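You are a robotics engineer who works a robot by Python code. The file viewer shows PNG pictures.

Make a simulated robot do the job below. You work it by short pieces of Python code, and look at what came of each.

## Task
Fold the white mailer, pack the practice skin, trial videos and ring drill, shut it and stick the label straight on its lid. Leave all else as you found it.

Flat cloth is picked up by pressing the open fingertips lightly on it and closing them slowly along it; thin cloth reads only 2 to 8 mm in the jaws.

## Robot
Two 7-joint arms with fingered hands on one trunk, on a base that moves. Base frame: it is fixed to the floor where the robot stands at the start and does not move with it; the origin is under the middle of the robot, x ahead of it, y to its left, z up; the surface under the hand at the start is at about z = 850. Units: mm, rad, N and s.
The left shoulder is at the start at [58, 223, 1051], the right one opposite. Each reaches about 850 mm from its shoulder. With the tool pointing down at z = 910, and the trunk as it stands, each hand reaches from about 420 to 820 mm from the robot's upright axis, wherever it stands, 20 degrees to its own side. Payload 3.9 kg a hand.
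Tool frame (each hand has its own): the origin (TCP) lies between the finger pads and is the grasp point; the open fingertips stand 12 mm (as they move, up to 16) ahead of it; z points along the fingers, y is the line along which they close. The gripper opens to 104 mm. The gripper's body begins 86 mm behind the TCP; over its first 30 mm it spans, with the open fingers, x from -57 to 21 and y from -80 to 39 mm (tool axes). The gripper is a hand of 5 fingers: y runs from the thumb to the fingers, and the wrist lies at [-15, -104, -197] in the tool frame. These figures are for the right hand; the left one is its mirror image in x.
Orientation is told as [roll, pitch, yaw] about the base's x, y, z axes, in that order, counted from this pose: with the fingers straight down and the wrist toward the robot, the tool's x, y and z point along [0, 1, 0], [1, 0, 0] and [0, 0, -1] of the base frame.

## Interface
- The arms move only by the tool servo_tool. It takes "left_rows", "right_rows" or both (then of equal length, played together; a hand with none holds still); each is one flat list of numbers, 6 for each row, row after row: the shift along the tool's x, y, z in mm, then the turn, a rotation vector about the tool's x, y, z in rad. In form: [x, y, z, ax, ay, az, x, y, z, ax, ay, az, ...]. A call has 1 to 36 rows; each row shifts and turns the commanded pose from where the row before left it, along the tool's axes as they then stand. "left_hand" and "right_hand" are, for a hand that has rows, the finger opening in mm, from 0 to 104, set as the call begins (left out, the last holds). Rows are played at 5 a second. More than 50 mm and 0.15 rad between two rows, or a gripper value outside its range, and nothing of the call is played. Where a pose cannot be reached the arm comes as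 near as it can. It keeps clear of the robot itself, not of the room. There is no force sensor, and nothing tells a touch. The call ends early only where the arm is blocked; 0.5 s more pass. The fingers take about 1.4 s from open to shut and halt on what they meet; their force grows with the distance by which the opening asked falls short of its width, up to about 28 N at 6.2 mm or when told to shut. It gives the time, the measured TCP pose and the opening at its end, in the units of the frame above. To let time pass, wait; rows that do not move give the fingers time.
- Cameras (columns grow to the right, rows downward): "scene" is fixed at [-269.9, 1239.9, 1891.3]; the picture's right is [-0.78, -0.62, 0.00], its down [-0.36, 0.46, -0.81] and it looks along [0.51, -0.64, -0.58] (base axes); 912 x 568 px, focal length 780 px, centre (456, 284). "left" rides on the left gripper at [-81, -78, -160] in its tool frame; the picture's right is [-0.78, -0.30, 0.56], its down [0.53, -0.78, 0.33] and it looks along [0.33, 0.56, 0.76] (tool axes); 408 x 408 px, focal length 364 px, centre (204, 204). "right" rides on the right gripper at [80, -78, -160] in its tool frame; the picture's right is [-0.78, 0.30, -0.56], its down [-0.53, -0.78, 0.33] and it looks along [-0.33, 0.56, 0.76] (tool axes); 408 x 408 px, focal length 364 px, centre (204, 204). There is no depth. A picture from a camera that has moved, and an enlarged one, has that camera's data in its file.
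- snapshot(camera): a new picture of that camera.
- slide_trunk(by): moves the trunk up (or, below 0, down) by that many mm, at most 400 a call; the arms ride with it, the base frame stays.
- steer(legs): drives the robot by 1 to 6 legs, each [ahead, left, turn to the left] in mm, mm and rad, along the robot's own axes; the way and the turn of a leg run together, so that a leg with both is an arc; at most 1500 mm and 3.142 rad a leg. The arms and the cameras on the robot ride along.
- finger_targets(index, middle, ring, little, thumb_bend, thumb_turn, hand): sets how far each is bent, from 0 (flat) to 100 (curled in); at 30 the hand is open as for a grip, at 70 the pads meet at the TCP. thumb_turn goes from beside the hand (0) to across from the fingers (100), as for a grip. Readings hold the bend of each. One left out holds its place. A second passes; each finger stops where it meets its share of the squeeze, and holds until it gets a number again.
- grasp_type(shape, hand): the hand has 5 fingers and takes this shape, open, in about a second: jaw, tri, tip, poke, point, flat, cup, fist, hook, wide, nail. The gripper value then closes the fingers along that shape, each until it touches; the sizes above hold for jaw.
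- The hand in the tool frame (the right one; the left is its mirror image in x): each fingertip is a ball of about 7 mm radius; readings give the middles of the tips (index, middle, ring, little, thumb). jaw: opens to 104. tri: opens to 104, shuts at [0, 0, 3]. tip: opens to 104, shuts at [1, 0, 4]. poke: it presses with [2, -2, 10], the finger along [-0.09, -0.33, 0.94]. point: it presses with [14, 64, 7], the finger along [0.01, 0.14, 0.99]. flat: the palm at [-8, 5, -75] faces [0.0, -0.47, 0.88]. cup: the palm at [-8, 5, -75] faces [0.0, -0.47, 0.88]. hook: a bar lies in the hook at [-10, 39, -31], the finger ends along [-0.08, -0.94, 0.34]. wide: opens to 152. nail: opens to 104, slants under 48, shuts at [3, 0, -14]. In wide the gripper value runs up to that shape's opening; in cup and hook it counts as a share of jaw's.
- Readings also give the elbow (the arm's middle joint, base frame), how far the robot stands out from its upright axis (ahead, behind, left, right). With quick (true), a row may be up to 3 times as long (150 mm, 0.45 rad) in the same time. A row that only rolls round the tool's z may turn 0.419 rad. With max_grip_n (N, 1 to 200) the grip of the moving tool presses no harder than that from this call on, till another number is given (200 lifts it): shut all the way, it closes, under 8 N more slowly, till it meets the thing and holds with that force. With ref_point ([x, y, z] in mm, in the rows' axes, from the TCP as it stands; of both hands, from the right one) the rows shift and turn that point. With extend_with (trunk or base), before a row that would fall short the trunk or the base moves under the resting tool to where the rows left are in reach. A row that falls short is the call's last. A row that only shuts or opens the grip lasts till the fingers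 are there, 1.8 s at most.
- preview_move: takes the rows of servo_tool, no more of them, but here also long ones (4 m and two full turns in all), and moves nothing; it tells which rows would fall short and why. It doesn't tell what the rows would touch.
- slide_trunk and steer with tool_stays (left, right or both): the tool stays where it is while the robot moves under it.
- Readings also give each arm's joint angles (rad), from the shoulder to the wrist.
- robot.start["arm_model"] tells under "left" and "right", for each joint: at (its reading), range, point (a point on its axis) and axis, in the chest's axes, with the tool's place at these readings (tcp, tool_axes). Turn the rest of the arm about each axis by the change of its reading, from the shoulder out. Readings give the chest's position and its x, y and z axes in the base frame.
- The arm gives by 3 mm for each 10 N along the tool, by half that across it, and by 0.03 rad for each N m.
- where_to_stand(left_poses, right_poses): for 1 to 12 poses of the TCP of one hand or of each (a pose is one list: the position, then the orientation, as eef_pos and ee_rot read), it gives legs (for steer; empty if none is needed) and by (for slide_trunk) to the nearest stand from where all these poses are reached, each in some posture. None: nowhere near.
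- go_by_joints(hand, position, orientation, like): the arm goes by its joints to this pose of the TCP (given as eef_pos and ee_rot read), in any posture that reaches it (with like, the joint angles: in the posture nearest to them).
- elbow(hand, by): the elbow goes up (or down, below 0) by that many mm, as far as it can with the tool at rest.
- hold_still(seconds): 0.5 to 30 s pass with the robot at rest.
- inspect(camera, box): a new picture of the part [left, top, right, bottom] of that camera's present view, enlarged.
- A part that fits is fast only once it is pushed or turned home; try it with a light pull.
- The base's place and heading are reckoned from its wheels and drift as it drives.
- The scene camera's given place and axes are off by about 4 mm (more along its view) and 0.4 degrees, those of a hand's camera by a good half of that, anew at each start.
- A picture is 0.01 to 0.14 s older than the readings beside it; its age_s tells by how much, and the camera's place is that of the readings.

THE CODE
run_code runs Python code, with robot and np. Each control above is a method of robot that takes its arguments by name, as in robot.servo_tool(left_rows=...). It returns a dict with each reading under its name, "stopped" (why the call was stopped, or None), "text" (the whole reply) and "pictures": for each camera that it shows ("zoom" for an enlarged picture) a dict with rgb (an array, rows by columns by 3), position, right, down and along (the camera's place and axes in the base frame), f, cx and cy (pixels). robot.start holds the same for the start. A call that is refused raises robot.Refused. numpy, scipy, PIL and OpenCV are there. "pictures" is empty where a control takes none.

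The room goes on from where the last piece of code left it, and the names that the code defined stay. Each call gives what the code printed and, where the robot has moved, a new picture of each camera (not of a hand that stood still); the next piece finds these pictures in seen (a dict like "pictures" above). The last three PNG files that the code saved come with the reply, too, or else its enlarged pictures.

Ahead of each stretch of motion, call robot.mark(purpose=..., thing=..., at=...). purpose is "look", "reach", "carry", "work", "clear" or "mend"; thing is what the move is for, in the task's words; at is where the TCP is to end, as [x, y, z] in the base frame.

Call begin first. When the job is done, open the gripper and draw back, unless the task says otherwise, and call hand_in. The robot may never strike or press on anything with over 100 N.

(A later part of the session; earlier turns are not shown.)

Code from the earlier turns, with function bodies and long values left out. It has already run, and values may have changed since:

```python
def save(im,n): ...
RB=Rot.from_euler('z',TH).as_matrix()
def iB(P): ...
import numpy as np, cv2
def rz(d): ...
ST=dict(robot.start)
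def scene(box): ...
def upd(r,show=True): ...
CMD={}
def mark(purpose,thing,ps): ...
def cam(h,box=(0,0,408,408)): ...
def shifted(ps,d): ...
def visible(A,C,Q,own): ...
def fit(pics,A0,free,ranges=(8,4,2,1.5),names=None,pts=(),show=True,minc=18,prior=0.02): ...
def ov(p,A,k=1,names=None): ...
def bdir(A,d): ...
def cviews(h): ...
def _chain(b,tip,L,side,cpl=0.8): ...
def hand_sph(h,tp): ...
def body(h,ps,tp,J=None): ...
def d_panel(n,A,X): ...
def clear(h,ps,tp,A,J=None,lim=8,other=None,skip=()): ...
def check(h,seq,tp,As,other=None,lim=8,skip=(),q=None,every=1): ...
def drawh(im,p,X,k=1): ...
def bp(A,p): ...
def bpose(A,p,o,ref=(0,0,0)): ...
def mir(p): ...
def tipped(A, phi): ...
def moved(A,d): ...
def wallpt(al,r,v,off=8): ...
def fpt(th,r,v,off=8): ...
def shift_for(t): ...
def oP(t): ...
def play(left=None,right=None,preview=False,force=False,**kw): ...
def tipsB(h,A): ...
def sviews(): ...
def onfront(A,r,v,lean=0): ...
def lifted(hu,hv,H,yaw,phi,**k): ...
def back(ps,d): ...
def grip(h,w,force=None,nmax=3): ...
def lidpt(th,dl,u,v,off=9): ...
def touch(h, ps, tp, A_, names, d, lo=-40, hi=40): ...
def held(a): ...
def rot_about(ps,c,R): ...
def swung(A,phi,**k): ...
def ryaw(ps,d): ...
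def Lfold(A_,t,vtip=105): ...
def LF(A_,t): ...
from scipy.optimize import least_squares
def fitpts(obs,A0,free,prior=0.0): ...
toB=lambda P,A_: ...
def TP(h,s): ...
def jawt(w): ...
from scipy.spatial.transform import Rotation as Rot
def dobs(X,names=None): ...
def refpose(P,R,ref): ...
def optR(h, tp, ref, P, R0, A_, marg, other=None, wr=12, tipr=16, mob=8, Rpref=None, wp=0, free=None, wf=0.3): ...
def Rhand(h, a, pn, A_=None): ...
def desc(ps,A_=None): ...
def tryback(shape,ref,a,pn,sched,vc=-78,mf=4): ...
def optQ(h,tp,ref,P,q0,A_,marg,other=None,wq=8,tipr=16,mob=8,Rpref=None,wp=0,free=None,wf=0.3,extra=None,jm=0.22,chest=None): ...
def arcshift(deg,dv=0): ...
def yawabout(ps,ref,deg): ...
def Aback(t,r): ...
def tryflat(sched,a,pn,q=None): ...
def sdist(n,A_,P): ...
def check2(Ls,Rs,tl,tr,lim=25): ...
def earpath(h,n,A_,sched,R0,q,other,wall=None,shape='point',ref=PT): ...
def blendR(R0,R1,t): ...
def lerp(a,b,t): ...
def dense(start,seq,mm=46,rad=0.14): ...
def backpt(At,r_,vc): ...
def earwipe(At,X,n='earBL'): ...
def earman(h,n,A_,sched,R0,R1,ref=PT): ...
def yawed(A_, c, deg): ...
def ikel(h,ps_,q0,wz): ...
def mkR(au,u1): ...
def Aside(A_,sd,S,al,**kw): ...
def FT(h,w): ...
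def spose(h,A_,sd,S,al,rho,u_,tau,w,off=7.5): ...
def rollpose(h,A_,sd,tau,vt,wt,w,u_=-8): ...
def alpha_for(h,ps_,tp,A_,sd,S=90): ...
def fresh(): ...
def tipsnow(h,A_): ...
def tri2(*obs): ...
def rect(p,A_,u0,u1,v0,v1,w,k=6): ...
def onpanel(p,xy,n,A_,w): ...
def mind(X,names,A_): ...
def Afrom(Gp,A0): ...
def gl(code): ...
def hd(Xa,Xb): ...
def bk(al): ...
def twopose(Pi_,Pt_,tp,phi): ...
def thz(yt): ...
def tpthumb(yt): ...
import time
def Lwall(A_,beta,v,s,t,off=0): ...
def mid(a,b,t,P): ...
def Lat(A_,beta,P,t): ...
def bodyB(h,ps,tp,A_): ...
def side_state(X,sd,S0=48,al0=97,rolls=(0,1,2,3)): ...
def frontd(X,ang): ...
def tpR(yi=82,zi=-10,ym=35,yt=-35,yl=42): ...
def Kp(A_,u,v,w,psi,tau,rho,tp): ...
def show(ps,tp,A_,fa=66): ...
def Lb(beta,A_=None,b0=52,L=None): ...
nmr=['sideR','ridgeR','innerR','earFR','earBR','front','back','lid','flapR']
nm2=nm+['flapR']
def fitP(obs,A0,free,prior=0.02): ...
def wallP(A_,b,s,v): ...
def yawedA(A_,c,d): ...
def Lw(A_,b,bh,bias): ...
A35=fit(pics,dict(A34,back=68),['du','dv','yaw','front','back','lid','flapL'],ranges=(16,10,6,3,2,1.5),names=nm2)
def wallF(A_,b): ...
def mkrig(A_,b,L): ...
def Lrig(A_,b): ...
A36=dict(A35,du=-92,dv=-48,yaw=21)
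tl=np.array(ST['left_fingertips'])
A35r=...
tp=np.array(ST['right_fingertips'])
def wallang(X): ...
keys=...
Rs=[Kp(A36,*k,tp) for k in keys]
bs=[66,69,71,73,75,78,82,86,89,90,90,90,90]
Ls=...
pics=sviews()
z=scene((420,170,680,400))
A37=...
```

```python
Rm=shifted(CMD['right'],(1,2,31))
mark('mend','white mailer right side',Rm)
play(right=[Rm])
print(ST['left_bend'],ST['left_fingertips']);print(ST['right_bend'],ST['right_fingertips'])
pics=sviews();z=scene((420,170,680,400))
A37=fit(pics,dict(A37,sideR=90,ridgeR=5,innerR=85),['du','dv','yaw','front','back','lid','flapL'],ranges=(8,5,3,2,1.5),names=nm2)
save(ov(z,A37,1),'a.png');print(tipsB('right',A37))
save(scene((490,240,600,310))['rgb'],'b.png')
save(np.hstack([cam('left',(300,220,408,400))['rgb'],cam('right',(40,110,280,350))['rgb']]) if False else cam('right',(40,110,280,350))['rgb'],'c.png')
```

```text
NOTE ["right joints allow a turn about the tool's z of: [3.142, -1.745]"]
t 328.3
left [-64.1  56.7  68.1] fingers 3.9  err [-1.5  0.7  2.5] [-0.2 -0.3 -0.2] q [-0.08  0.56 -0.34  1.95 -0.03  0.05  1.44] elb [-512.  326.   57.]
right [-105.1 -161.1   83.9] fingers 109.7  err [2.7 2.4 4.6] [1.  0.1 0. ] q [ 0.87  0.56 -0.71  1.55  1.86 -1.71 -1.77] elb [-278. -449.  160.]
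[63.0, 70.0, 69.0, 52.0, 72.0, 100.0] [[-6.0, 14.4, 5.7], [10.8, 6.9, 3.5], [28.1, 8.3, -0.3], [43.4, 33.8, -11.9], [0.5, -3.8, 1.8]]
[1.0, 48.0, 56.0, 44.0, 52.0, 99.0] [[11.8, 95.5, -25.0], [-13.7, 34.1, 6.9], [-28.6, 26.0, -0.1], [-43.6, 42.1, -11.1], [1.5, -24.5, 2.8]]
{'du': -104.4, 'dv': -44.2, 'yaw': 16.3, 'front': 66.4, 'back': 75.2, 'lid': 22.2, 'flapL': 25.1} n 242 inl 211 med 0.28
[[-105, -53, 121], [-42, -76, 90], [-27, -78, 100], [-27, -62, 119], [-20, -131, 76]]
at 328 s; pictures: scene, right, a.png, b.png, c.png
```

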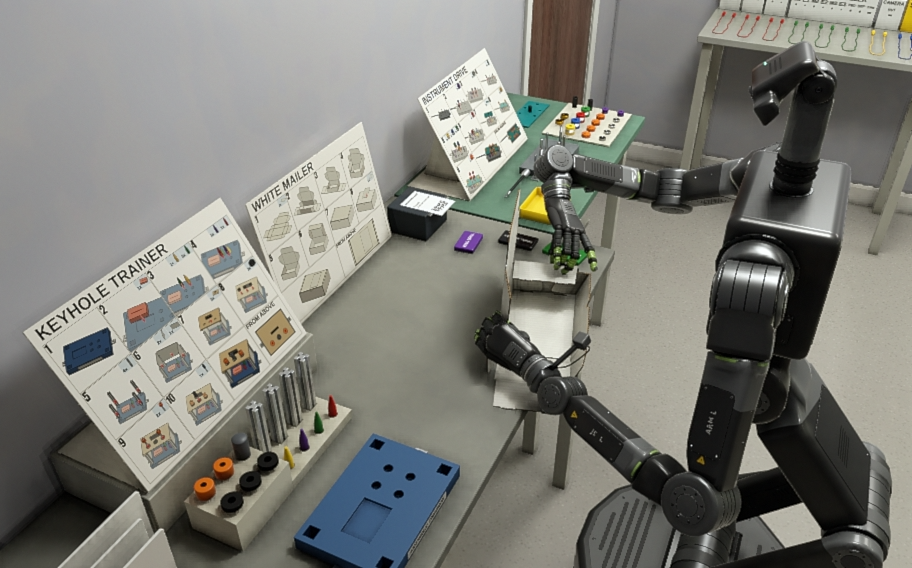

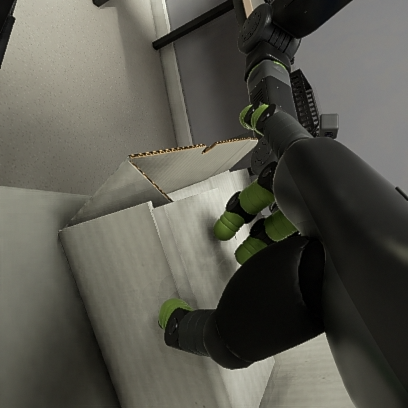

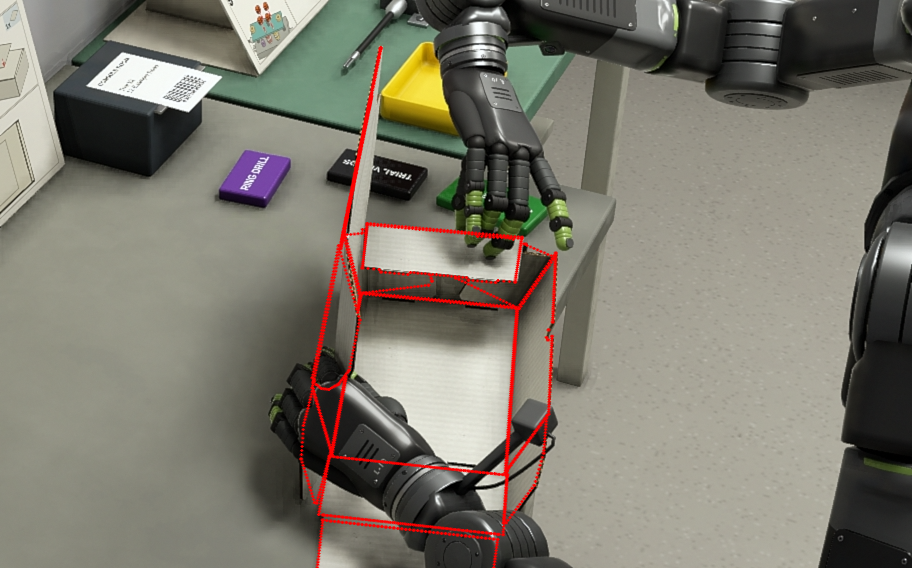

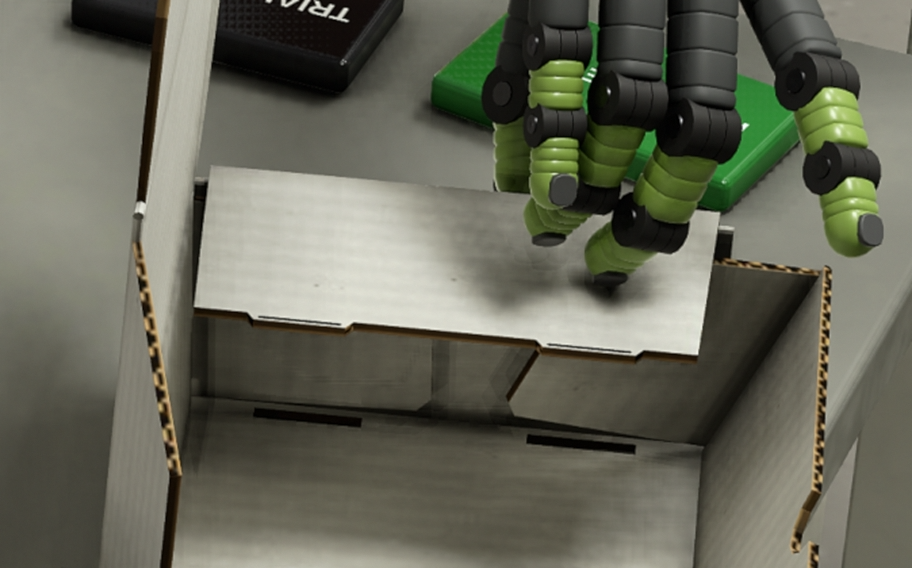

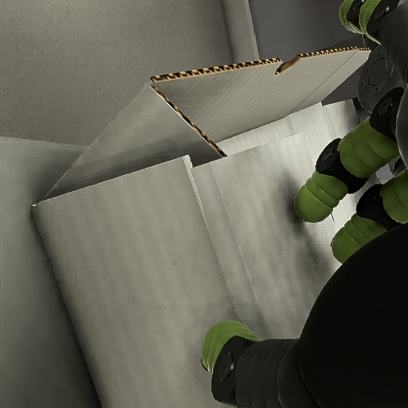

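```python
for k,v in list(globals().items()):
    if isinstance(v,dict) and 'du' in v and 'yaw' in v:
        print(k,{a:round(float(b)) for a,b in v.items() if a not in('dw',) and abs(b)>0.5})
save(np.zeros((8,8,3),np.uint8),'n.png')
```

```text
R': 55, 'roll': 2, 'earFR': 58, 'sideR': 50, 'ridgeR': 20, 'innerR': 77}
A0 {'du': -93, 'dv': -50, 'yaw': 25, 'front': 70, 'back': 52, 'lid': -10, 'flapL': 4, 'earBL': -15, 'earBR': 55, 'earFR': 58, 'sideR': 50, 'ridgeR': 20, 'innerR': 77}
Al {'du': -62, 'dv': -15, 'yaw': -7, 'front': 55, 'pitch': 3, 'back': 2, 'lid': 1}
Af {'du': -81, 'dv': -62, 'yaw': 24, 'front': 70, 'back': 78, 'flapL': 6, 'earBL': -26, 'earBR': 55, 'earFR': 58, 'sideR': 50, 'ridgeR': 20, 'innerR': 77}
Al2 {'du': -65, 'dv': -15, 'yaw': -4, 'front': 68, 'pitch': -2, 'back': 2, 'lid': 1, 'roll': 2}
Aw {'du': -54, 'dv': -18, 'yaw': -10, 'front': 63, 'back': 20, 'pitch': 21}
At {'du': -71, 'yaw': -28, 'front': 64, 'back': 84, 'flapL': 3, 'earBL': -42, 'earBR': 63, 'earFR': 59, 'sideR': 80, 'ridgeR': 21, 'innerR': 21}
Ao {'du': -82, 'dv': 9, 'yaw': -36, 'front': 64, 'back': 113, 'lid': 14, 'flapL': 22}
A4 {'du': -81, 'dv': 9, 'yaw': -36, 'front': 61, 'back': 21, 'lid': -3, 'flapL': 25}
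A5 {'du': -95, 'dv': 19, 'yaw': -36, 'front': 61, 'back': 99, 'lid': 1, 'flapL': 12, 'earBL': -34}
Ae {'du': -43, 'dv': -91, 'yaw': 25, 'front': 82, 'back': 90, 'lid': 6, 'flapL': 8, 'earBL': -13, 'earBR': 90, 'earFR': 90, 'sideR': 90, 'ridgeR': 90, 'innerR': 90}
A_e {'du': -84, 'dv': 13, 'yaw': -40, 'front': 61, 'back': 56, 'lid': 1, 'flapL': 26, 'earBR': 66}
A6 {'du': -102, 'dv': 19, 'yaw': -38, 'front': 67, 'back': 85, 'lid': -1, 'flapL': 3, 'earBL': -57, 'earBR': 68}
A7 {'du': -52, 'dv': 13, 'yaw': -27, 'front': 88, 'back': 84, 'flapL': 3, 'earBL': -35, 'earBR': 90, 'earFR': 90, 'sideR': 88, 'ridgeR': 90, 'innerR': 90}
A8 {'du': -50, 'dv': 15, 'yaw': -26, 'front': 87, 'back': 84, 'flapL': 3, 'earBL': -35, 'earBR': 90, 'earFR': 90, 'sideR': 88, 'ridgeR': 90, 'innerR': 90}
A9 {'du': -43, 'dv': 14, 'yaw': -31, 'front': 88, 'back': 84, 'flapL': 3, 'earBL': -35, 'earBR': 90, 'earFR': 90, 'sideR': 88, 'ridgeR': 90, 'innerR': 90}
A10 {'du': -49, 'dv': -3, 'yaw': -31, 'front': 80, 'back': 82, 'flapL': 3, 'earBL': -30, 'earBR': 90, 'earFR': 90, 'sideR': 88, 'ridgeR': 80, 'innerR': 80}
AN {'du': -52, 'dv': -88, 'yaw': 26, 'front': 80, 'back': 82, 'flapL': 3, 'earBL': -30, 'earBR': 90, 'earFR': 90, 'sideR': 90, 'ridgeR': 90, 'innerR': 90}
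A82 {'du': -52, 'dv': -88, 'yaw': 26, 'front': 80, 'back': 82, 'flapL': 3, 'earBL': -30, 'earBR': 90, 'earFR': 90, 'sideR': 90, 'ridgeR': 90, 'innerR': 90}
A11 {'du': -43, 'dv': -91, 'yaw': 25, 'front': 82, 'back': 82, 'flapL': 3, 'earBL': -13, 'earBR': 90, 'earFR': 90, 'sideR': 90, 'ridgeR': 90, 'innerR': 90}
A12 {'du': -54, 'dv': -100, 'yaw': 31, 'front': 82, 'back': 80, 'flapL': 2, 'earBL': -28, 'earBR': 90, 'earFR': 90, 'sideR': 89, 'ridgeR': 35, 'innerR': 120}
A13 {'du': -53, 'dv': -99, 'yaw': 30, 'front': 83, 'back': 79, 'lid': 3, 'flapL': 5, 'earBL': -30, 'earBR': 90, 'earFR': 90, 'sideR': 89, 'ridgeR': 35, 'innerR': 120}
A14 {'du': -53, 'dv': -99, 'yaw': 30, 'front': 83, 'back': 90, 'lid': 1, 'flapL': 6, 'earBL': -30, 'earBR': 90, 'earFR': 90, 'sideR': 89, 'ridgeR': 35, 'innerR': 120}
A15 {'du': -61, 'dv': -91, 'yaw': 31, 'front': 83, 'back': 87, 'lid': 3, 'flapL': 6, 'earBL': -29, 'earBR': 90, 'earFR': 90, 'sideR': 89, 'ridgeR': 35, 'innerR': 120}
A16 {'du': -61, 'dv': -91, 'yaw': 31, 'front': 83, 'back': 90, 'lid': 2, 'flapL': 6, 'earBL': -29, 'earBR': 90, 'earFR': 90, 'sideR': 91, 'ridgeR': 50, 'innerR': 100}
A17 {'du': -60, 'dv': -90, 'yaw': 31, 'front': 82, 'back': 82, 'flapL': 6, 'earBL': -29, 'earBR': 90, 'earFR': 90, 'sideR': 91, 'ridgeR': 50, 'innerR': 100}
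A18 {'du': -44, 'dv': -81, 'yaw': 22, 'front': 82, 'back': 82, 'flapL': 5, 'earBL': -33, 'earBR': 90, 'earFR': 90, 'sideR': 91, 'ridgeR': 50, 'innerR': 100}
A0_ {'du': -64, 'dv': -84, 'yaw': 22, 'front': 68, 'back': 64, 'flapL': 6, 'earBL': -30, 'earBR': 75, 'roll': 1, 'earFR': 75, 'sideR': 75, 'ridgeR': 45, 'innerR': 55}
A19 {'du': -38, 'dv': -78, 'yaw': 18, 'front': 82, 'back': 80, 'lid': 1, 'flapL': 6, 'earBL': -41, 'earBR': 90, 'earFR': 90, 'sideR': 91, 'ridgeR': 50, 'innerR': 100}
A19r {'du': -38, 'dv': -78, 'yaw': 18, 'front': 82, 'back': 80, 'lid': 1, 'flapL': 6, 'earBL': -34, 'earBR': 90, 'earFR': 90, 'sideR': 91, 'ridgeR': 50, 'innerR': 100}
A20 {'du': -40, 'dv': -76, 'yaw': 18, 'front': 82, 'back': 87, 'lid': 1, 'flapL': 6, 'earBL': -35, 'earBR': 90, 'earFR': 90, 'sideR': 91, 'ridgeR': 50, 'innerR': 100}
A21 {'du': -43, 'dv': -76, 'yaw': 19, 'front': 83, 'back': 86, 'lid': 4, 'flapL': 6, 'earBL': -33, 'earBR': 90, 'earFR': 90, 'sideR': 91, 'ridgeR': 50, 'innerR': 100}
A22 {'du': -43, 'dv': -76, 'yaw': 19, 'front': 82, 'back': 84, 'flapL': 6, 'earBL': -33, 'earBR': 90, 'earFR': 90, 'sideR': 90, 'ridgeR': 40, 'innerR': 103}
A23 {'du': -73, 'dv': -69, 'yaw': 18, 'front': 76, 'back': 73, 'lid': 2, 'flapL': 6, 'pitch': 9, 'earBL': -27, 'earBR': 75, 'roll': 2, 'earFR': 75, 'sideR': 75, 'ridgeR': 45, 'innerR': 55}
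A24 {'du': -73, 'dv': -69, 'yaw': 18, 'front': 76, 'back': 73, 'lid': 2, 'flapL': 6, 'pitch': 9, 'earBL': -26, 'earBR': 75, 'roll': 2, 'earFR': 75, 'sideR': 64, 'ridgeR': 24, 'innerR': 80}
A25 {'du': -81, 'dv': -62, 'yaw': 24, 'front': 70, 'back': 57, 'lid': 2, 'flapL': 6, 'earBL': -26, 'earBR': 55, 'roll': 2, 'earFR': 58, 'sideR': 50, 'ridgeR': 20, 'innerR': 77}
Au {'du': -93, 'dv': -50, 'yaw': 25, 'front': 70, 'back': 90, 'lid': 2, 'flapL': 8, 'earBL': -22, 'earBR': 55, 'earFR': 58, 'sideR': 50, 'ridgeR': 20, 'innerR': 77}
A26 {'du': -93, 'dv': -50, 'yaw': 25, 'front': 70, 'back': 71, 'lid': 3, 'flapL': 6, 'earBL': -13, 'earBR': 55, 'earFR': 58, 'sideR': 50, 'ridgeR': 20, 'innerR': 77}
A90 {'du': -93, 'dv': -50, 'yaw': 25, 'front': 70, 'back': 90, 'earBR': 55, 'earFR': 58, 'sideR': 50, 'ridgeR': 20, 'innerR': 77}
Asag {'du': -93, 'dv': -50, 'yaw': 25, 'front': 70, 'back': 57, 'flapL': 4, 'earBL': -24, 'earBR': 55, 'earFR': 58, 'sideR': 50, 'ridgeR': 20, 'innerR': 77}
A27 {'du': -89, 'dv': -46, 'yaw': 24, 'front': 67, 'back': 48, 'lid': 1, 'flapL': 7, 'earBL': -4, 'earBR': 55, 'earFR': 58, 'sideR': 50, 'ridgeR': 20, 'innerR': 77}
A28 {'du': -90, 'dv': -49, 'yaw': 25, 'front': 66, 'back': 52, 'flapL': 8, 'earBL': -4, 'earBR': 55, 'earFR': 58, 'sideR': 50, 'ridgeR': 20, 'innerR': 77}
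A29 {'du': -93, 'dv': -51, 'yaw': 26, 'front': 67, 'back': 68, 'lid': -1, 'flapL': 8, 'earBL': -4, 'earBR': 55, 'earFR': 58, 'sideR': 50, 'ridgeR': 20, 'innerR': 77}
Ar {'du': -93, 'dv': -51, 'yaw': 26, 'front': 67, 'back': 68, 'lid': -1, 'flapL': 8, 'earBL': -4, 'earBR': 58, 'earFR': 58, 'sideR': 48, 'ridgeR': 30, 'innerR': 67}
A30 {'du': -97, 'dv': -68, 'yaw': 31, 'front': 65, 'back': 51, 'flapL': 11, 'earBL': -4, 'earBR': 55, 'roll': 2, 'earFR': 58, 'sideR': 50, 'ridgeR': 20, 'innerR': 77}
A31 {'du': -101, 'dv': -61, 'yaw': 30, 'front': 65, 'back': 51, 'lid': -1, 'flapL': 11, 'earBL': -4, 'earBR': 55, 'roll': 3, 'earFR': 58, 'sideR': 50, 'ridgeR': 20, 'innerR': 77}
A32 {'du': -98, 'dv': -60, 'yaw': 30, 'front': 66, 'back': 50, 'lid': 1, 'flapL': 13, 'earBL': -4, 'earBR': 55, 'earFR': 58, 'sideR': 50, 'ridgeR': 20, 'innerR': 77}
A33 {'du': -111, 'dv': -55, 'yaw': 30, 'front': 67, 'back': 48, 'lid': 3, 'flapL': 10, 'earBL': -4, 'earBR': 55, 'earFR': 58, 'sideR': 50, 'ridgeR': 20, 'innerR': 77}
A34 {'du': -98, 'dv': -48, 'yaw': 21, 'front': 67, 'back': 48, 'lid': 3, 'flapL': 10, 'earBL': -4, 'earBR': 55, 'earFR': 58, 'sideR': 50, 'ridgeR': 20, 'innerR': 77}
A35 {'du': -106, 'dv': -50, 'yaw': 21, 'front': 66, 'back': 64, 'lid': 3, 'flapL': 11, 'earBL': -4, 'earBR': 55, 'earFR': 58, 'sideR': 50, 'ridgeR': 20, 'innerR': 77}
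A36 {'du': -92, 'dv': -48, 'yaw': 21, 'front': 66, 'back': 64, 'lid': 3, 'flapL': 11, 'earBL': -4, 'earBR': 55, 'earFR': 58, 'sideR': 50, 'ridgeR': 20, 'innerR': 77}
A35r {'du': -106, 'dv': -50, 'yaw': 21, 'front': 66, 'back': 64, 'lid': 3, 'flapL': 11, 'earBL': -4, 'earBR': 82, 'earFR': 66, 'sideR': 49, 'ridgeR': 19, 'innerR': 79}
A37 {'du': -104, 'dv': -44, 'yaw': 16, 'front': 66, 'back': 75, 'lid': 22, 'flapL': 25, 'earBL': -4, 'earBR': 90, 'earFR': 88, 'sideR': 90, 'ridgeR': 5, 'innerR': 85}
at 328 s; pictures: n.png
```

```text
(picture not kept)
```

```python
o=[]
for k,v in list(globals().items()):
    if isinstance(v,dict) and 'du' in v and 'yaw' in v:
        o.append('%s:f%d b%d y%d'%(k,v.get('front',0),v.get('back',0),v['yaw']))
print(' | '.join(o[:32]))
save(np.zeros((8,8,3),np.uint8),'n.png')
```

```text
v:f66 b75 y16 | A:f87 b83 y-26 | A00:f0 b0 y0 | A2:f64 b70 y-15 | A3:f61 b47 y-35 | A1:f64 b20 y-11 | Ab:f71 b0 y12 | A_:f64 b50 y30 | A0:f70 b52 y24 | Al:f55 b2 y-7 | Af:f69 b78 y24 | Al2:f68 b2 y-4 | Aw:f63 b20 y-10 | At:f64 b84 y-27 | Ao:f63 b113 y-35 | A4:f61 b20 y-35 | A5:f61 b98 y-35 | Ae:f81 b90 y25 | A_e:f60 b55 y-40 | A6:f66 b84 y-38 | A7:f87 b84 y-26 | A8:f87 b84 y-25 | A9:f87 b83 y-30 | A10:f79 b82 y-31 | AN:f79 b82 y26 | A82:f80 b82 y26 | A11:f81 b82 y25 | A12:f82 b79 y30 | A13:f83 b79 y30 | A14:f82 b90 y30 | A15:f83 b86 y31 | A16:f83 b90 y31
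at 328 s; pictures: n.png
```

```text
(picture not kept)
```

```python
TB={0:[(1,(11.9,96.4,-23.7)),(3,(10.1,92.6,-19.6)),(12,(8.5,81,-8)),(27,(7,63,1.2)),(30,(6,59,3)),(49,(5.3,33.7,4.5)),(70,(6,7,4)),(78,(6,-7,-1))],
1:[(1,(-11,102,-22)),(3,(-11,98,-17)),(12,(-11,85,-5)),(22,(-10.5,72,2)),(30,(-11,59,4)),(46,(-10.7,38.3,4.3)),(70,(-11,7,4)),(78,(-11,-7,-1))],
2:[(1,(-31,96,-27)),(3,(-30,92,-22)),(12,(-29,81,-10)),(24,(-28,67,-2)),(30,(-28,60,0)),(56,(-27.8,25.7,0)),(70,(-27,8,0)),(80,(-27,-8,-7))],
3:[(1,(-50,78,-44)),(12,(-47,70,-31)),(24,(-45,61.8,-22.3)),(44,(-43.6,42.1,-12)),(70,(-42,10,-12))]}
def ftip(i,b):
    t=TB[i];return np.array([np.interp(b,[x[0] for x in t],[x[1][k] for x in t]) for k in range(3)])
def tpb(b0,b1,b2,b3,yt): return np.array([ftip(0,b0),ftip(1,b1),ftip(2,b2),ftip(3,b3),[1,yt,thz(yt)+1]])
def sdbox(X,lo,hi):
    lo=np.array(lo);hi=np.array(hi);q=np.maximum(lo-X[:,:3],X[:,:3]-hi)
    return np.linalg.norm(np.maximum(q,0),axis=1)+np.minimum(q.max(1),0)-X[:,3]
R90=rz(A37['yaw']).T@RB.T@bpose(A37,(0,0,0),(90,0,0))[1]
def place(H,R,tref,P): return np.c_[(H[:,:3]-tref)@R.T+P,H[:,3:]]
def sfront(X,ang,outside):
    d,nn,al=frontd(X,ang);s=nn if outside else -nn
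    wrong=(s<0)&(al<71.5)&(abs(X[:,1])<113)
    return np.where(wrong,-np.minimum(abs(nn),71.5-al)-X[:,3]-0.8,d)
def design(bi,yt,bm=2,verbose=False,w0=40):
    tA=tpb(bi,bm,bm,bm,yt);HA=hand_sph('right',tA)
    HC=[hand_sph('right',tpb(bi,b,b,min(b,30),yt)) for b in (12,22,32,45,60,72)]
    def parts(x):
        P=np.array([x[0],-124.5,x[1]]);RA=Rot.from_rotvec(x[2:5]).as_matrix()@R90;RBb=Rot.from_rotvec(x[5:8]).as_matrix()@R90
        PA=P+[x[8],0,x[9]]
        c={}
        for nme,R,PP,fa in(('A',RA,PA,66),('B',RBb,P,90)):
            X=place(HA,R,tA[4],PP);g=X[:,4];ix=g==0
            d,nn,al=frontd(X,fa)
            c[nme+'al']=60-al[19]+3
            c[nme+'idx']=sfront(X[ix],fa,True).min()
            oth=np.isin(g,(1,2,3))
            c[nme+'oth']=d[oth].min() if (X[oth][:,2]>70).all() else min(d[oth].min(),X[oth][:,2].min()-70)
            c[nme+'inner']=sdbox(X[g!=4],(-68.5,-116,0),(68.5,-38,82 if nme=='A' else 78)).min()
            c[nme+'ear']=sdbox(X[ix],(-95 if nme=='A' else -72,-113,0),(-60,-110,72)).min()
            tb=(g==4)&(X[:,3]>9)|(g>=5)
            c[nme+'side']=sdbox(X[tb],(-72.5,-117,0),(72.5,-100,80)).min()
            c[nme+'lid']=np.min(71.5-np.maximum(0,X[:,2]-72)*0.3-X[:,0]-X[:,3]+np.maximum(0,-170-X[:,1]-X[:,3])*2)-10
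            c[nme+'tab']=np.min(X[:,2]-X[:,3])-12
            c[nme+'iv']=X[19,1]+100+3
        cl=[];
        for H in HC:
            X=place(H,RBb,tA[4],P);g=X[:,4];cl.append(sfront(X[np.isin(g,(1,2))],90,False).min())
        c['Cfront']=min(cl)
        X=place(HC[2],RBb,tA[4],P);c['Cu']=X[41,0]+60+3
        y=RBb[:,1];c['axis']=(np.degrees(np.arccos(y[1]))*-1+30)/2+3
        c['tu']=min(x[0],x[0]+x[8])+62+3;c['tw']=min(x[1]-24,60-x[1]-x[9],x[1]+x[9]-22)+3
        return c
    def f(x):
        c=parts(x);r=[max(0,6-v) for k,v in c.items() if k!='Bidx']+[2*c['Bidx'],0.12*x[8],0.12*x[9]]+list(3*(x[2:5]-x[5:8]))+list(x[5:8])
        return np.array(r)
    best=None
    for rv in ((0.3,-0.4,0.1),(0.1,-0.6,0.2),(0.4,-0.3,-0.1)):
        s=least_squares(f,np.r_[-50,w0,np.array(rv)+[0,0,0.25],rv,0,0],x_scale=[5,5]+[.08]*6+[5,5],max_nfev=60)
        if best is None or s.cost<best.cost: best=s
    c=parts(best.x)
    print(bi,yt,'cost %.1f'%best.cost,np.round(best.x[[0,1,8,9]]),np.degrees(best.x[2:8]).round(),{k:round(float(v)) for k,v in c.items() if v<5.5 and k!='Bidx'})
    return best.x
t0=time.time();DS={}
for bi in (12,22,32,45):
    for yt in (-14,-28): DS[bi,yt]=design(bi,yt)
print(time.time()-t0)
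save(np.zeros((8,8,3),np.uint8),'n.png')
```

```text
12 -14 cost 38.7 [-44.  47.  -3.  -0.] [ 11. -40.  31.  14. -47.   9.] {'Aal': 5, 'Aoth': 5, 'Bal': 2, 'Binner': 4, 'Cfront': -1}
12 -28 cost 29.2 [-53.  31.  -5.  -5.] [ 14. -28.  22.  13. -22.   5.] {'Aal': 3, 'Aoth': 4, 'Bal': 3, 'Both': 4, 'Cfront': 1}
22 -14 cost 24.8 [-61.  37.   0.  -2.] [ 11. -24.  29.  13.  -9.   6.] {'Bal': 5, 'Binner': 3, 'Cfront': 1, 'Cu': 5, 'tu': 4}
22 -28 cost 19.7 [-60.  43.   0.  -0.] [  5. -16.  27.   8.  -7.   6.] {'Aal': 5, 'Bal': 5, 'Both': 5, 'Binner': 4, 'Cfront': 1, 'Cu': 5, 'tu': 5}
32 -14 cost 45.7 [-61.  34.   0.  -1.] [ 15. -27.  31.  21.  -4.   9.] {'Binner': 2, 'Cfront': 0, 'Cu': 2, 'tu': 4}
32 -28 cost 47.5 [-61.  37.   1.  -2.] [ 10. -25.  27.  17.  -9.   7.] {'Bal': 5, 'Binner': 2, 'Cfront': -1, 'Cu': 2, 'tu': 4}
45 -14 cost 85.7 [-64.  39.  -0. -12.] [ 19. -31.  32.  27. -13.   6.] {'Aidx': 4, 'Bal': 4, 'Binner': 1, 'Cfront': 0, 'Cu': 0, 'axis': 4, 'tu': 1}
45 -28 cost 71.9 [-63.  32.   0.  -7.] [ 15. -24.  28.  26.  -9.   6.] {'Bal': 5, 'Binner': 1, 'Cfront': 0, 'Cu': 0, 'axis': 5, 'tu': 2}
19.69147300720215
at 328 s; pictures: n.png
```

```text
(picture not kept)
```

```python
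pl=robot.snapshot(camera='left')['pictures']['left'];pr=robot.snapshot(camera='right')['pictures']['right']
zb=scene((490,240,600,310));z=scene((420,170,680,400))
obs=[(zb,'bottom',(-71.5,-114),(702,445)),(zb,'bottom',(71.5,-114),(190,397)),(zb,'front',(-143,-113),(829,270)),(zb,'front',(-143,-10),(815,493)),
(zb,'innerR',(-65.5,-262.5),(698,356)),(zb,'innerR',(65.5,-262.5),(194,307)),(zb,'innerR',(68.5,-193),(211,166)),(zb,'innerR',(-68.5,-193),(718,210)),
(z,'bottom',(-71.5,116),(505,476)),(z,'bottom',(71.5,116),(331,457)),
(pr,'bottom',(-71.5,-116),(59,231)),(pr,'front',(-143,-113),(129,156)),(pr,'sideR',(-72.5,-187),(151,202)),
(pl,'bottom',(71.5,-113),(373,354)),(pl,'bottom',(71.5,113),(135,375)),(pl,'back',(142,104),(185,256)),(pl,'back',(142,-100),(366,273))]
A38=fitP(obs,dict(A37,back=86,lid=12,sideR=90,ridgeR=5,innerR=85),['du','dv','dw','yaw','roll','front','back','sideR','ridgeR','innerR'])
save(ov(pl,A38,2),'b.png');save(ov(zb,A38,1),'a.png');print(tipsB('left',A38),tipsB('right',A38))
```

```text
[3.4, 1.6, 0.2, -2.8, 2.5, -4.6, 2.0, -2.1, -3.3, 0.2, 1.3, -0.5, 2.8, -0.9, 1.2, 3.8, -0.1, -1.7, -1.0, -2.6, -1.7, 7.4, -2.6, 5.3, -1.7, 6.1, -2.8, 0.3, -6.9, 2.2, -15.5, -4.3, 12.6, 2.3]
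{'du': -103.9, 'dv': -47.5, 'dw': -0.7, 'yaw': 15.6, 'roll': 0.1, 'front': 66.2, 'back': 77.6, 'sideR': 90.5, 'ridgeR': -25.9, 'innerR': 114.3}
[[77, 83, 79], [78, 91, 62], [87, 101, 50], [112, 119, 55], [64, 88, 65]] [[-103, -51, 121], [-40, -73, 90], [-25, -75, 100], [-26, -59, 119], [-18, -128, 76]]
at 328 s; pictures: b.png, a.png
```

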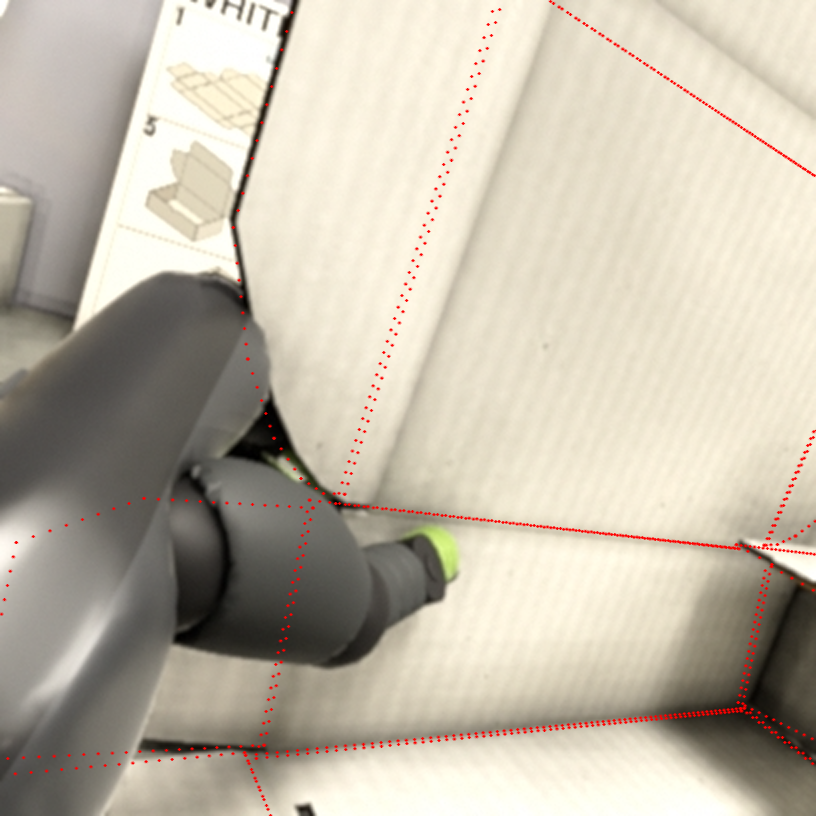

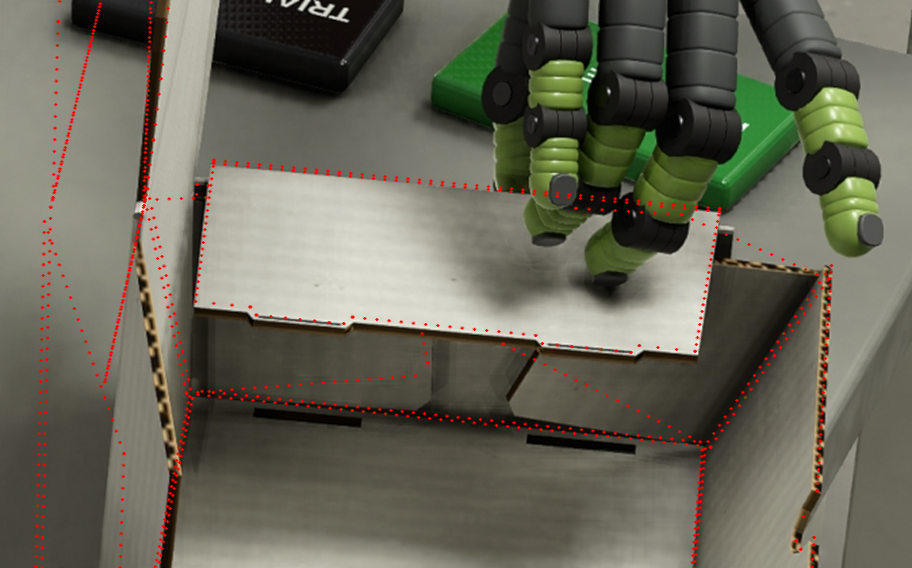

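```python
A38=dict(A37,du=-104.2,dv=-46,yaw=16,back=90,lid=8,flapL=12,front=66.3,dw=1,roll=0,pitch=0)
tp=np.array(ST['right_fingertips']);Rc=CMD['right']
Pm=iB(Rc[0]+Rc[1]@tp[1])
R1=shifted(rot_about(Rc,Pm,Rot.from_rotvec(bdir(A38,(1,0,0))*np.radians(12)).as_matrix()),bdir(A38,(0,0,2)))
print(toB(np.array([iB(R1[0]+R1[1]@x) for x in tp]),A38).round())
mark('mend','white mailer right side',R1)
play(right=[lerp(Rc,R1,0.5),R1])
upd(robot.finger_targets(index=22,middle=2,ring=2,little=4,hand='right'),False);print(ST['right_bend'],ST['right_fingertips'],tipsB('right',A38))
save(scene((470,200,610,290))['rgb'],'b.png');save(scene((490,240,600,310))['rgb'],'a.png')
```

```text
[[-107.  -60.  122.]
 [ -44.  -76.   87.]
 [ -29.  -79.   97.]
 [ -29.  -68.  118.]
 [ -22. -127.   62.]]
NOTE ["right joints allow a turn about the tool's z of: [4.363, -1.396]"]
t 329.4
left [-64.   56.7  68.1] fingers 3.9  err [-1.4  0.7  2.5] [-0.2 -0.2 -0.2] q [-0.08  0.56 -0.34  1.95 -0.03  0.05  1.44] elb [-512.  326.   57.]
right [-107.6 -162.8   76. ] fingers 109.9  err [ 0.8 -1.1  2.1] [0.4 0.2 0. ] q [ 0.78  0.55 -0.64  1.46  1.98 -1.71 -1.9 ] elb [-294. -451.  142.]
[22.0, 3.0, 2.0, 19.0, 41.0, 100.0] [[7.0, 69.5, -1.7], [-20.5, 101.3, -13.6], [-33.3, 95.8, -22.1], [-49.3, 63.4, -24.1], [2.9, -26.1, 3.0]] [[-81, -63, 98], [-81, -36, 132], [-69, -39, 143], [-38, -57, 140], [-19, -128, 63]]
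at 331 s; pictures: scene, right, b.png, a.png
```

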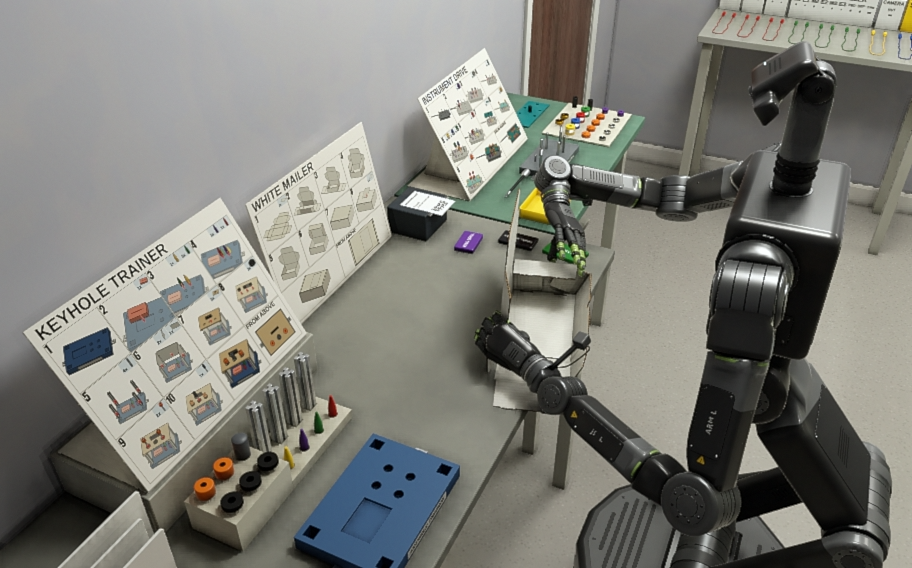

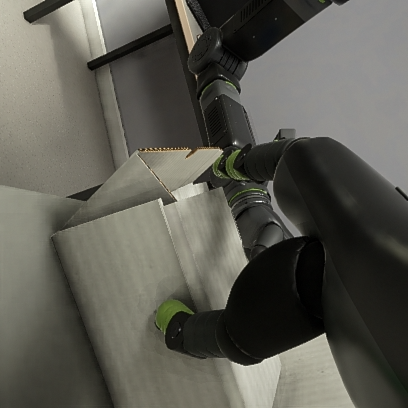

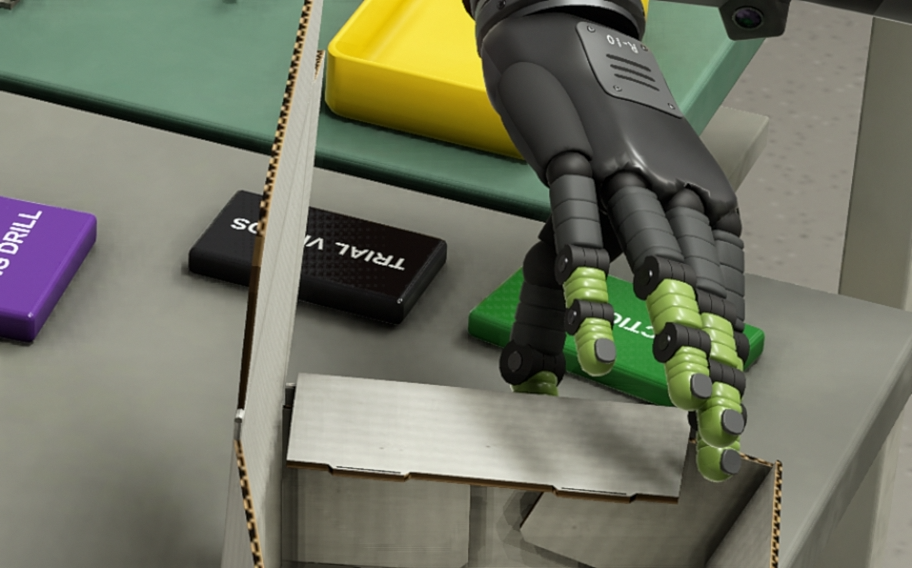

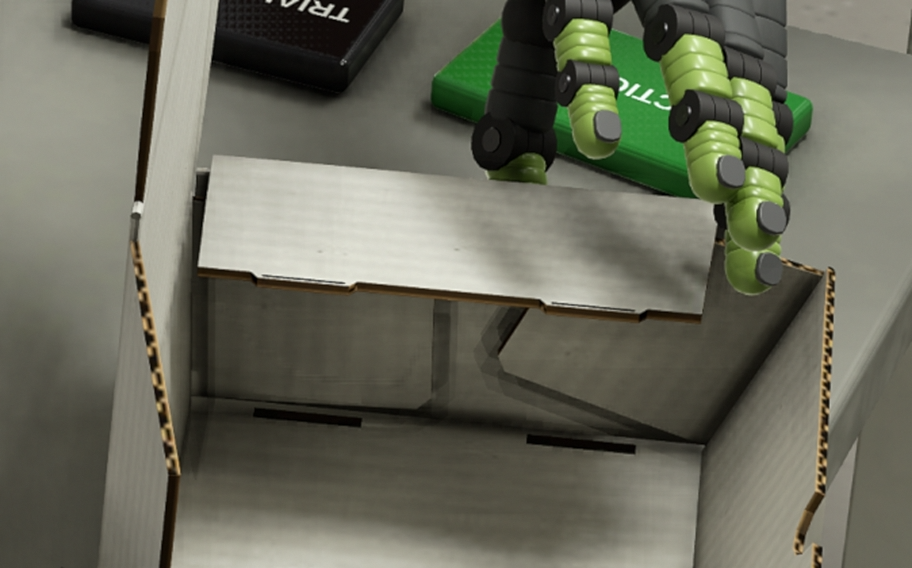

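```python
tp=np.array(ST['right_fingertips']);tp[3]=[-50,74,-38]
def Kr(A_,P,rv,t=None):
    t=tp if t is None else t
    return refpose(bp(A_,P),RB@rz(A_['yaw'])@Rot.from_rotvec(np.radians(rv)).as_matrix()@R90,t[4])
def info(ps,t,A_,fa,itop=84):
    X=bodyB('right',ps,t,A_);g=X[:,4];d,nn,al=frontd(X,fa)
    print('thumb',X[np.where(g==4)[0][-1],:3].round(),'idx',X[19,:3].round(),'al %.0f out %.0f'%(al[19],sfront(X[g==0],fa,True).min()),'| mid',X[41,:3].round(),'front',[int(d[g==k].min()) for k in(1,2,3)],'inner',[int(sdbox(X[g==k],(-68.5,-116,0),(68.5,-38,itop)).min()) for k in(0,1,2,3,5)],'thumbbase',int(sdbox(X[(g==4)&(X[:,3]>9)],(-72.5,-117,0),(72.5,-100,80)).min()))
Rn=rz(A38['yaw']).T@RB.T@CMD['right'][1];print(np.degrees(Rot.from_matrix(Rn@R90.T).as_rotvec()).round())
kA=[((-32,-127,60),(26,-15,25)),((-46,-127,57),(22,-15,26)),((-58,-126,55),(17,-16,27)),((-60,-125,50),(12,-16,27)),((-60,-124.5,46),(8,-16,27)),((-60,-124.5,43),(5,-16,27))]
for P,rv in kA: info(Kr(A38,P,rv),tp,A38,66)
for P,rv,fa in [((-60,-124.5,43),(6,-13,20),72),((-60,-124.5,43),(7,-10,13),80),((-60,-124.5,43),(8,-7,6),90)]: info(Kr(A38,P,rv),tp,A38,fa,80)
print(play(right=dense(CMD['right'],[Kr(A38,P,rv) for P,rv in kA]+[Kr(A38,(-60,-124.5,43),(8,-7,6))]),preview=True))
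save(np.zeros((8,8,3),np.uint8),'n.png')
```

```text
[ 29. -22.  33.]
thumb [ -32. -127.   60.] idx [-80. -53.  98.] al 91 out 29 | mid [-73. -24. 129.] front [59, 74, 96] inner [10, 39, 48, 58, 49] thumbbase 21
thumb [ -46. -127.   57.] idx [-95. -51.  89.] al 89 out 14 | mid [-88. -19. 118.] front [44, 57, 79] inner [20, 34, 39, 50, 46] thumbbase 20
thumb [ -58. -126.   55.] idx [-108.  -48.   78.] al 85 out 6 | mid [-103.  -14.  105.] front [30, 42, 63] inner [32, 34, 35, 40, 47] thumbbase 18
thumb [ -60. -125.   50.] idx [-110.  -45.   66.] al 74 out 1 | mid [-104.   -9.   90.] front [15, 27, 51] inner [34, 28, 25, 29, 42] thumbbase 16
thumb [ -60. -125.   46.] idx [-109.  -43.   56.] al 65 out 3 | mid [-103.   -5.   77.] front [2, 15, 42] inner [33, 23, 18, 21, 36] thumbbase 15
thumb [ -60. -125.   43.] idx [-109.  -42.   48.] al 57 out 3 | mid [-103.   -4.   68.] front [-5, 7, 35] inner [33, 20, 14, 17, 32] thumbbase 14
thumb [ -60. -125.   43.] idx [-98. -37.  53.] al 57 out -1 | mid [-87.  -0.  73.] front [0, 15, 42] inner [22, 12, 13, 21, 35] thumbbase 15
thumb [ -60. -125.   43.] idx [-87. -34.  56.] al 57 out -3 | mid [-70.   1.  76.] front [6, 22, 46] inner [12, 8, 14, 20, 35] thumbbase 15
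thumb [ -60. -125.   43.] idx [-75. -31.  60.] al 58 out -4 | mid [-53.   1.  79.] front [11, 26, 48] inner [1, 10, 14, 18, 35] thumbbase 16
PREVIEW: every row is in reach

True
at 331 s; pictures: scene, n.png
```

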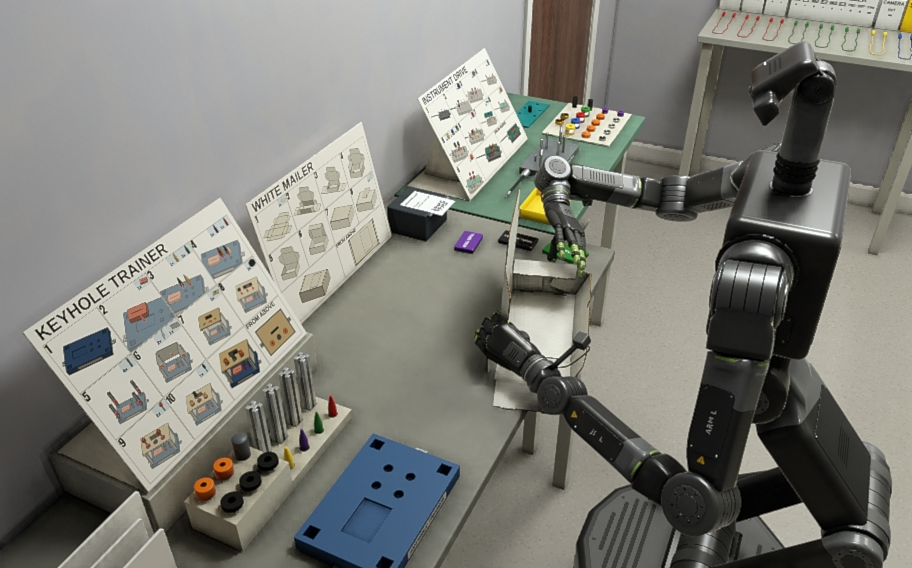

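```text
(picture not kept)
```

```python
kA=[((-32,-127,58),(27,-18,31)),((-45,-127,54),(25,-16,31)),((-56,-126,50),(22,-16,31)),((-60,-125.5,45),(19,-16,31)),((-60,-125,40),(16,-16,31)),((-60,-124.5,35),(14,-16,31))]
for P,rv in kA: info(Kr(A38,P,rv),tp,A38,66)
kB=[((-60,-124.5,35),(14,-14,24),70),((-60,-124.5,35),(13,-11,17),80),((-60,-124.5,35),(12,-8,11),90)]
for P,rv,fa in kB: info(Kr(A38,P,rv),tp,A38,fa,80)
seq=[Kr(A38,P,rv) for P,rv in kA[:4]]
mark('work','white mailer front wall',Kr(A38,*kB[-1][:2]))
play(right=dense(CMD['right'],seq))
print(ST['right_bend'],ST['right_fingertips'],tipsB('right',A38))
z=scene((470,200,650,312));save(ov(z,dict(A38,sideR=88,ridgeR=0,innerR=85),1),'b.png')
```

```text
thumb [ -32. -127.   58.] idx [-89. -59.  93.] al 91 out 21 | mid [-87. -29. 125.] front [52, 65, 87] inner [15, 38, 45, 57, 46] thumbbase 21
thumb [ -45. -127.   54.] idx [-102.  -57.   88.] al 91 out 13 | mid [-98. -27. 118.] front [43, 55, 75] inner [26, 38, 41, 50, 44] thumbbase 20
thumb [ -56. -126.   50.] idx [-112.  -54.   79.] al 88 out 9 | mid [-109.  -22.  109.] front [34, 44, 63] inner [36, 38, 38, 42, 43] thumbbase 19
thumb [ -60. -125.   45.] idx [-116.  -52.   70.] al 81 out 8 | mid [-113.  -18.   98.] front [25, 33, 53] inner [40, 34, 32, 33, 39] thumbbase 18
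thumb [ -60. -125.   40.] idx [-116.  -50.   61.] al 72 out 8 | mid [-113.  -15.   87.] front [15, 22, 44] inner [37, 29, 26, 25, 34] thumbbase 17
thumb [ -60. -125.   35.] idx [-116.  -48.   53.] al 65 out 9 | mid [-112.  -13.   78.] front [8, 14, 36] inner [34, 26, 20, 18, 29] thumbbase 16
thumb [ -60. -125.   35.] idx [-105.  -43.   56.] al 62 out 3 | mid [-97.  -8.  81.] front [3, 17, 42] inner [29, 19, 16, 21, 31] thumbbase 16
thumb [ -60. -125.   35.] idx [-94. -38.  57.] al 58 out 4 | mid [-80.  -4.  81.] front [1, 16, 41] inner [18, 9, 13, 20, 30] thumbbase 17
thumb [ -60. -125.   35.] idx [-84. -34.  57.] al 56 out 5 | mid [-65.  -2.  79.] front [0, 16, 39] inner [8, 6, 12, 17, 29] thumbbase 16
NOTE ["right joints allow a turn about the tool's z of: [3.142, -1.92]"]
t 332.7
left [-64.   56.3  68. ] fingers 3.8  err [-1.4  0.3  2.4] [-0.1 -0.4 -0.4] q [-0.08  0.56 -0.34  1.95 -0.03  0.05  1.44] elb [-512.  328.   56.]
right [-144.9 -166.3   52.9] fingers 83.1  err [ 0.1 -0.2 -1.9] [0.2 0.1 0.1] q [ 0.74  0.64 -0.71  1.69  1.86 -1.62 -1.7 ] elb [-307. -473.  141.]
[22.0, 2.0, 2.0, 5.0, 60.0, 100.0] [[7.0, 69.5, -1.7], [-20.1, 101.3, -15.1], [-33.3, 95.8, -22.1], [-51.5, 74.6, -34.5], [2.6, -28.1, 2.8]] [[-116, -52, 68], [-114, -20, 98], [-101, -21, 107], [-77, -34, 120], [-59, -127, 43]]
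at 333 s; pictures: scene, right, b.png
```

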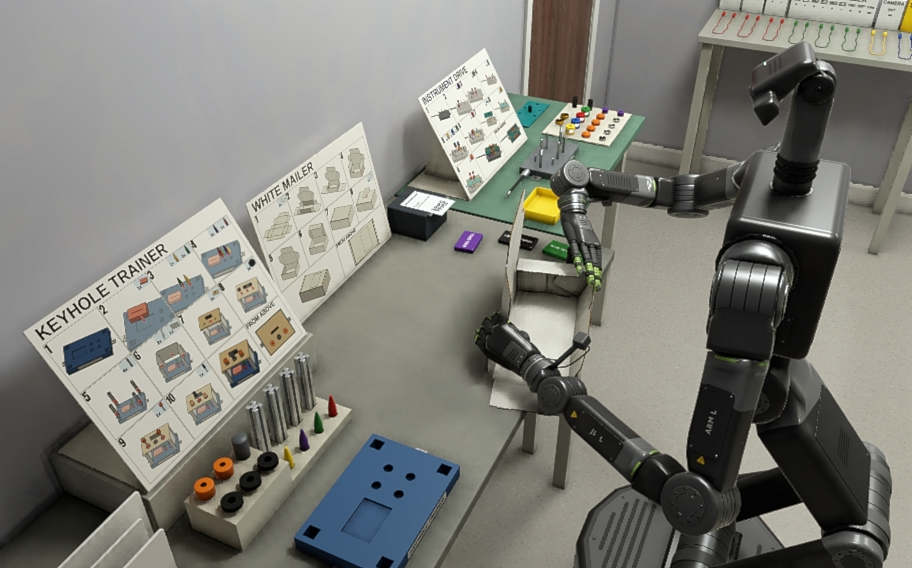

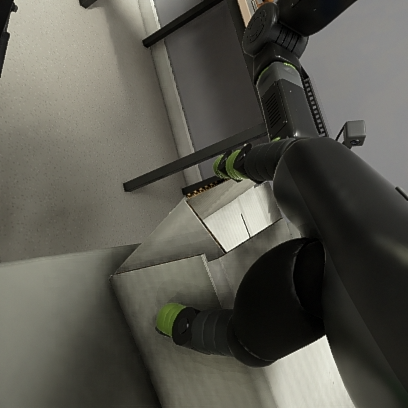

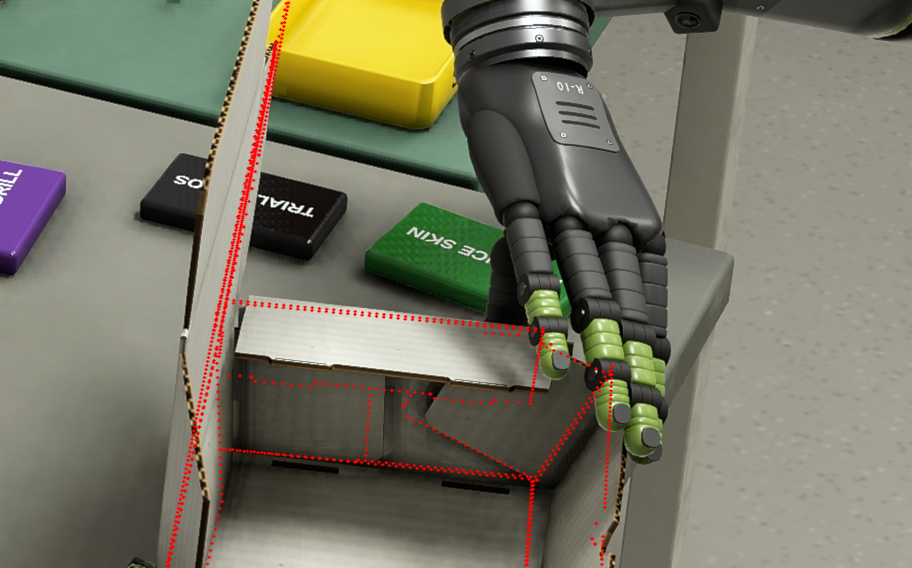

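```python
pics=sviews();pr=robot.snapshot(camera='right')['pictures']['right']
A39=fit(pics+[z],dict(A38,du=-107,dv=-47,yaw=14.3,sideR=86,ridgeR=0,innerR=80,earFR=90,earBR=88),['du','dv','yaw','front','sideR','innerR'],ranges=(6,4,3,2,1.5),names=['bottom','front','sideL','innerL','earFL','innerR'])
save(ov(z,A39,1),'b.png');save(ov(pr,A39,2),'c.png');print(tipsB('right',A39),tipsB('left',A39))
```

```text
{'du': -109.6, 'dv': -43.0, 'yaw': 13.7, 'front': 66.7, 'sideR': 85.7, 'innerR': 79.1} n 252 inl 240 med 0.13
[[-109, -61, 68], [-108, -28, 98], [-95, -29, 107], [-71, -41, 120], [-49, -134, 43]] [[78, 78, 78], [80, 87, 62], [88, 97, 50], [113, 117, 55], [65, 84, 65]]
at 333 s; pictures: b.png, c.png
```

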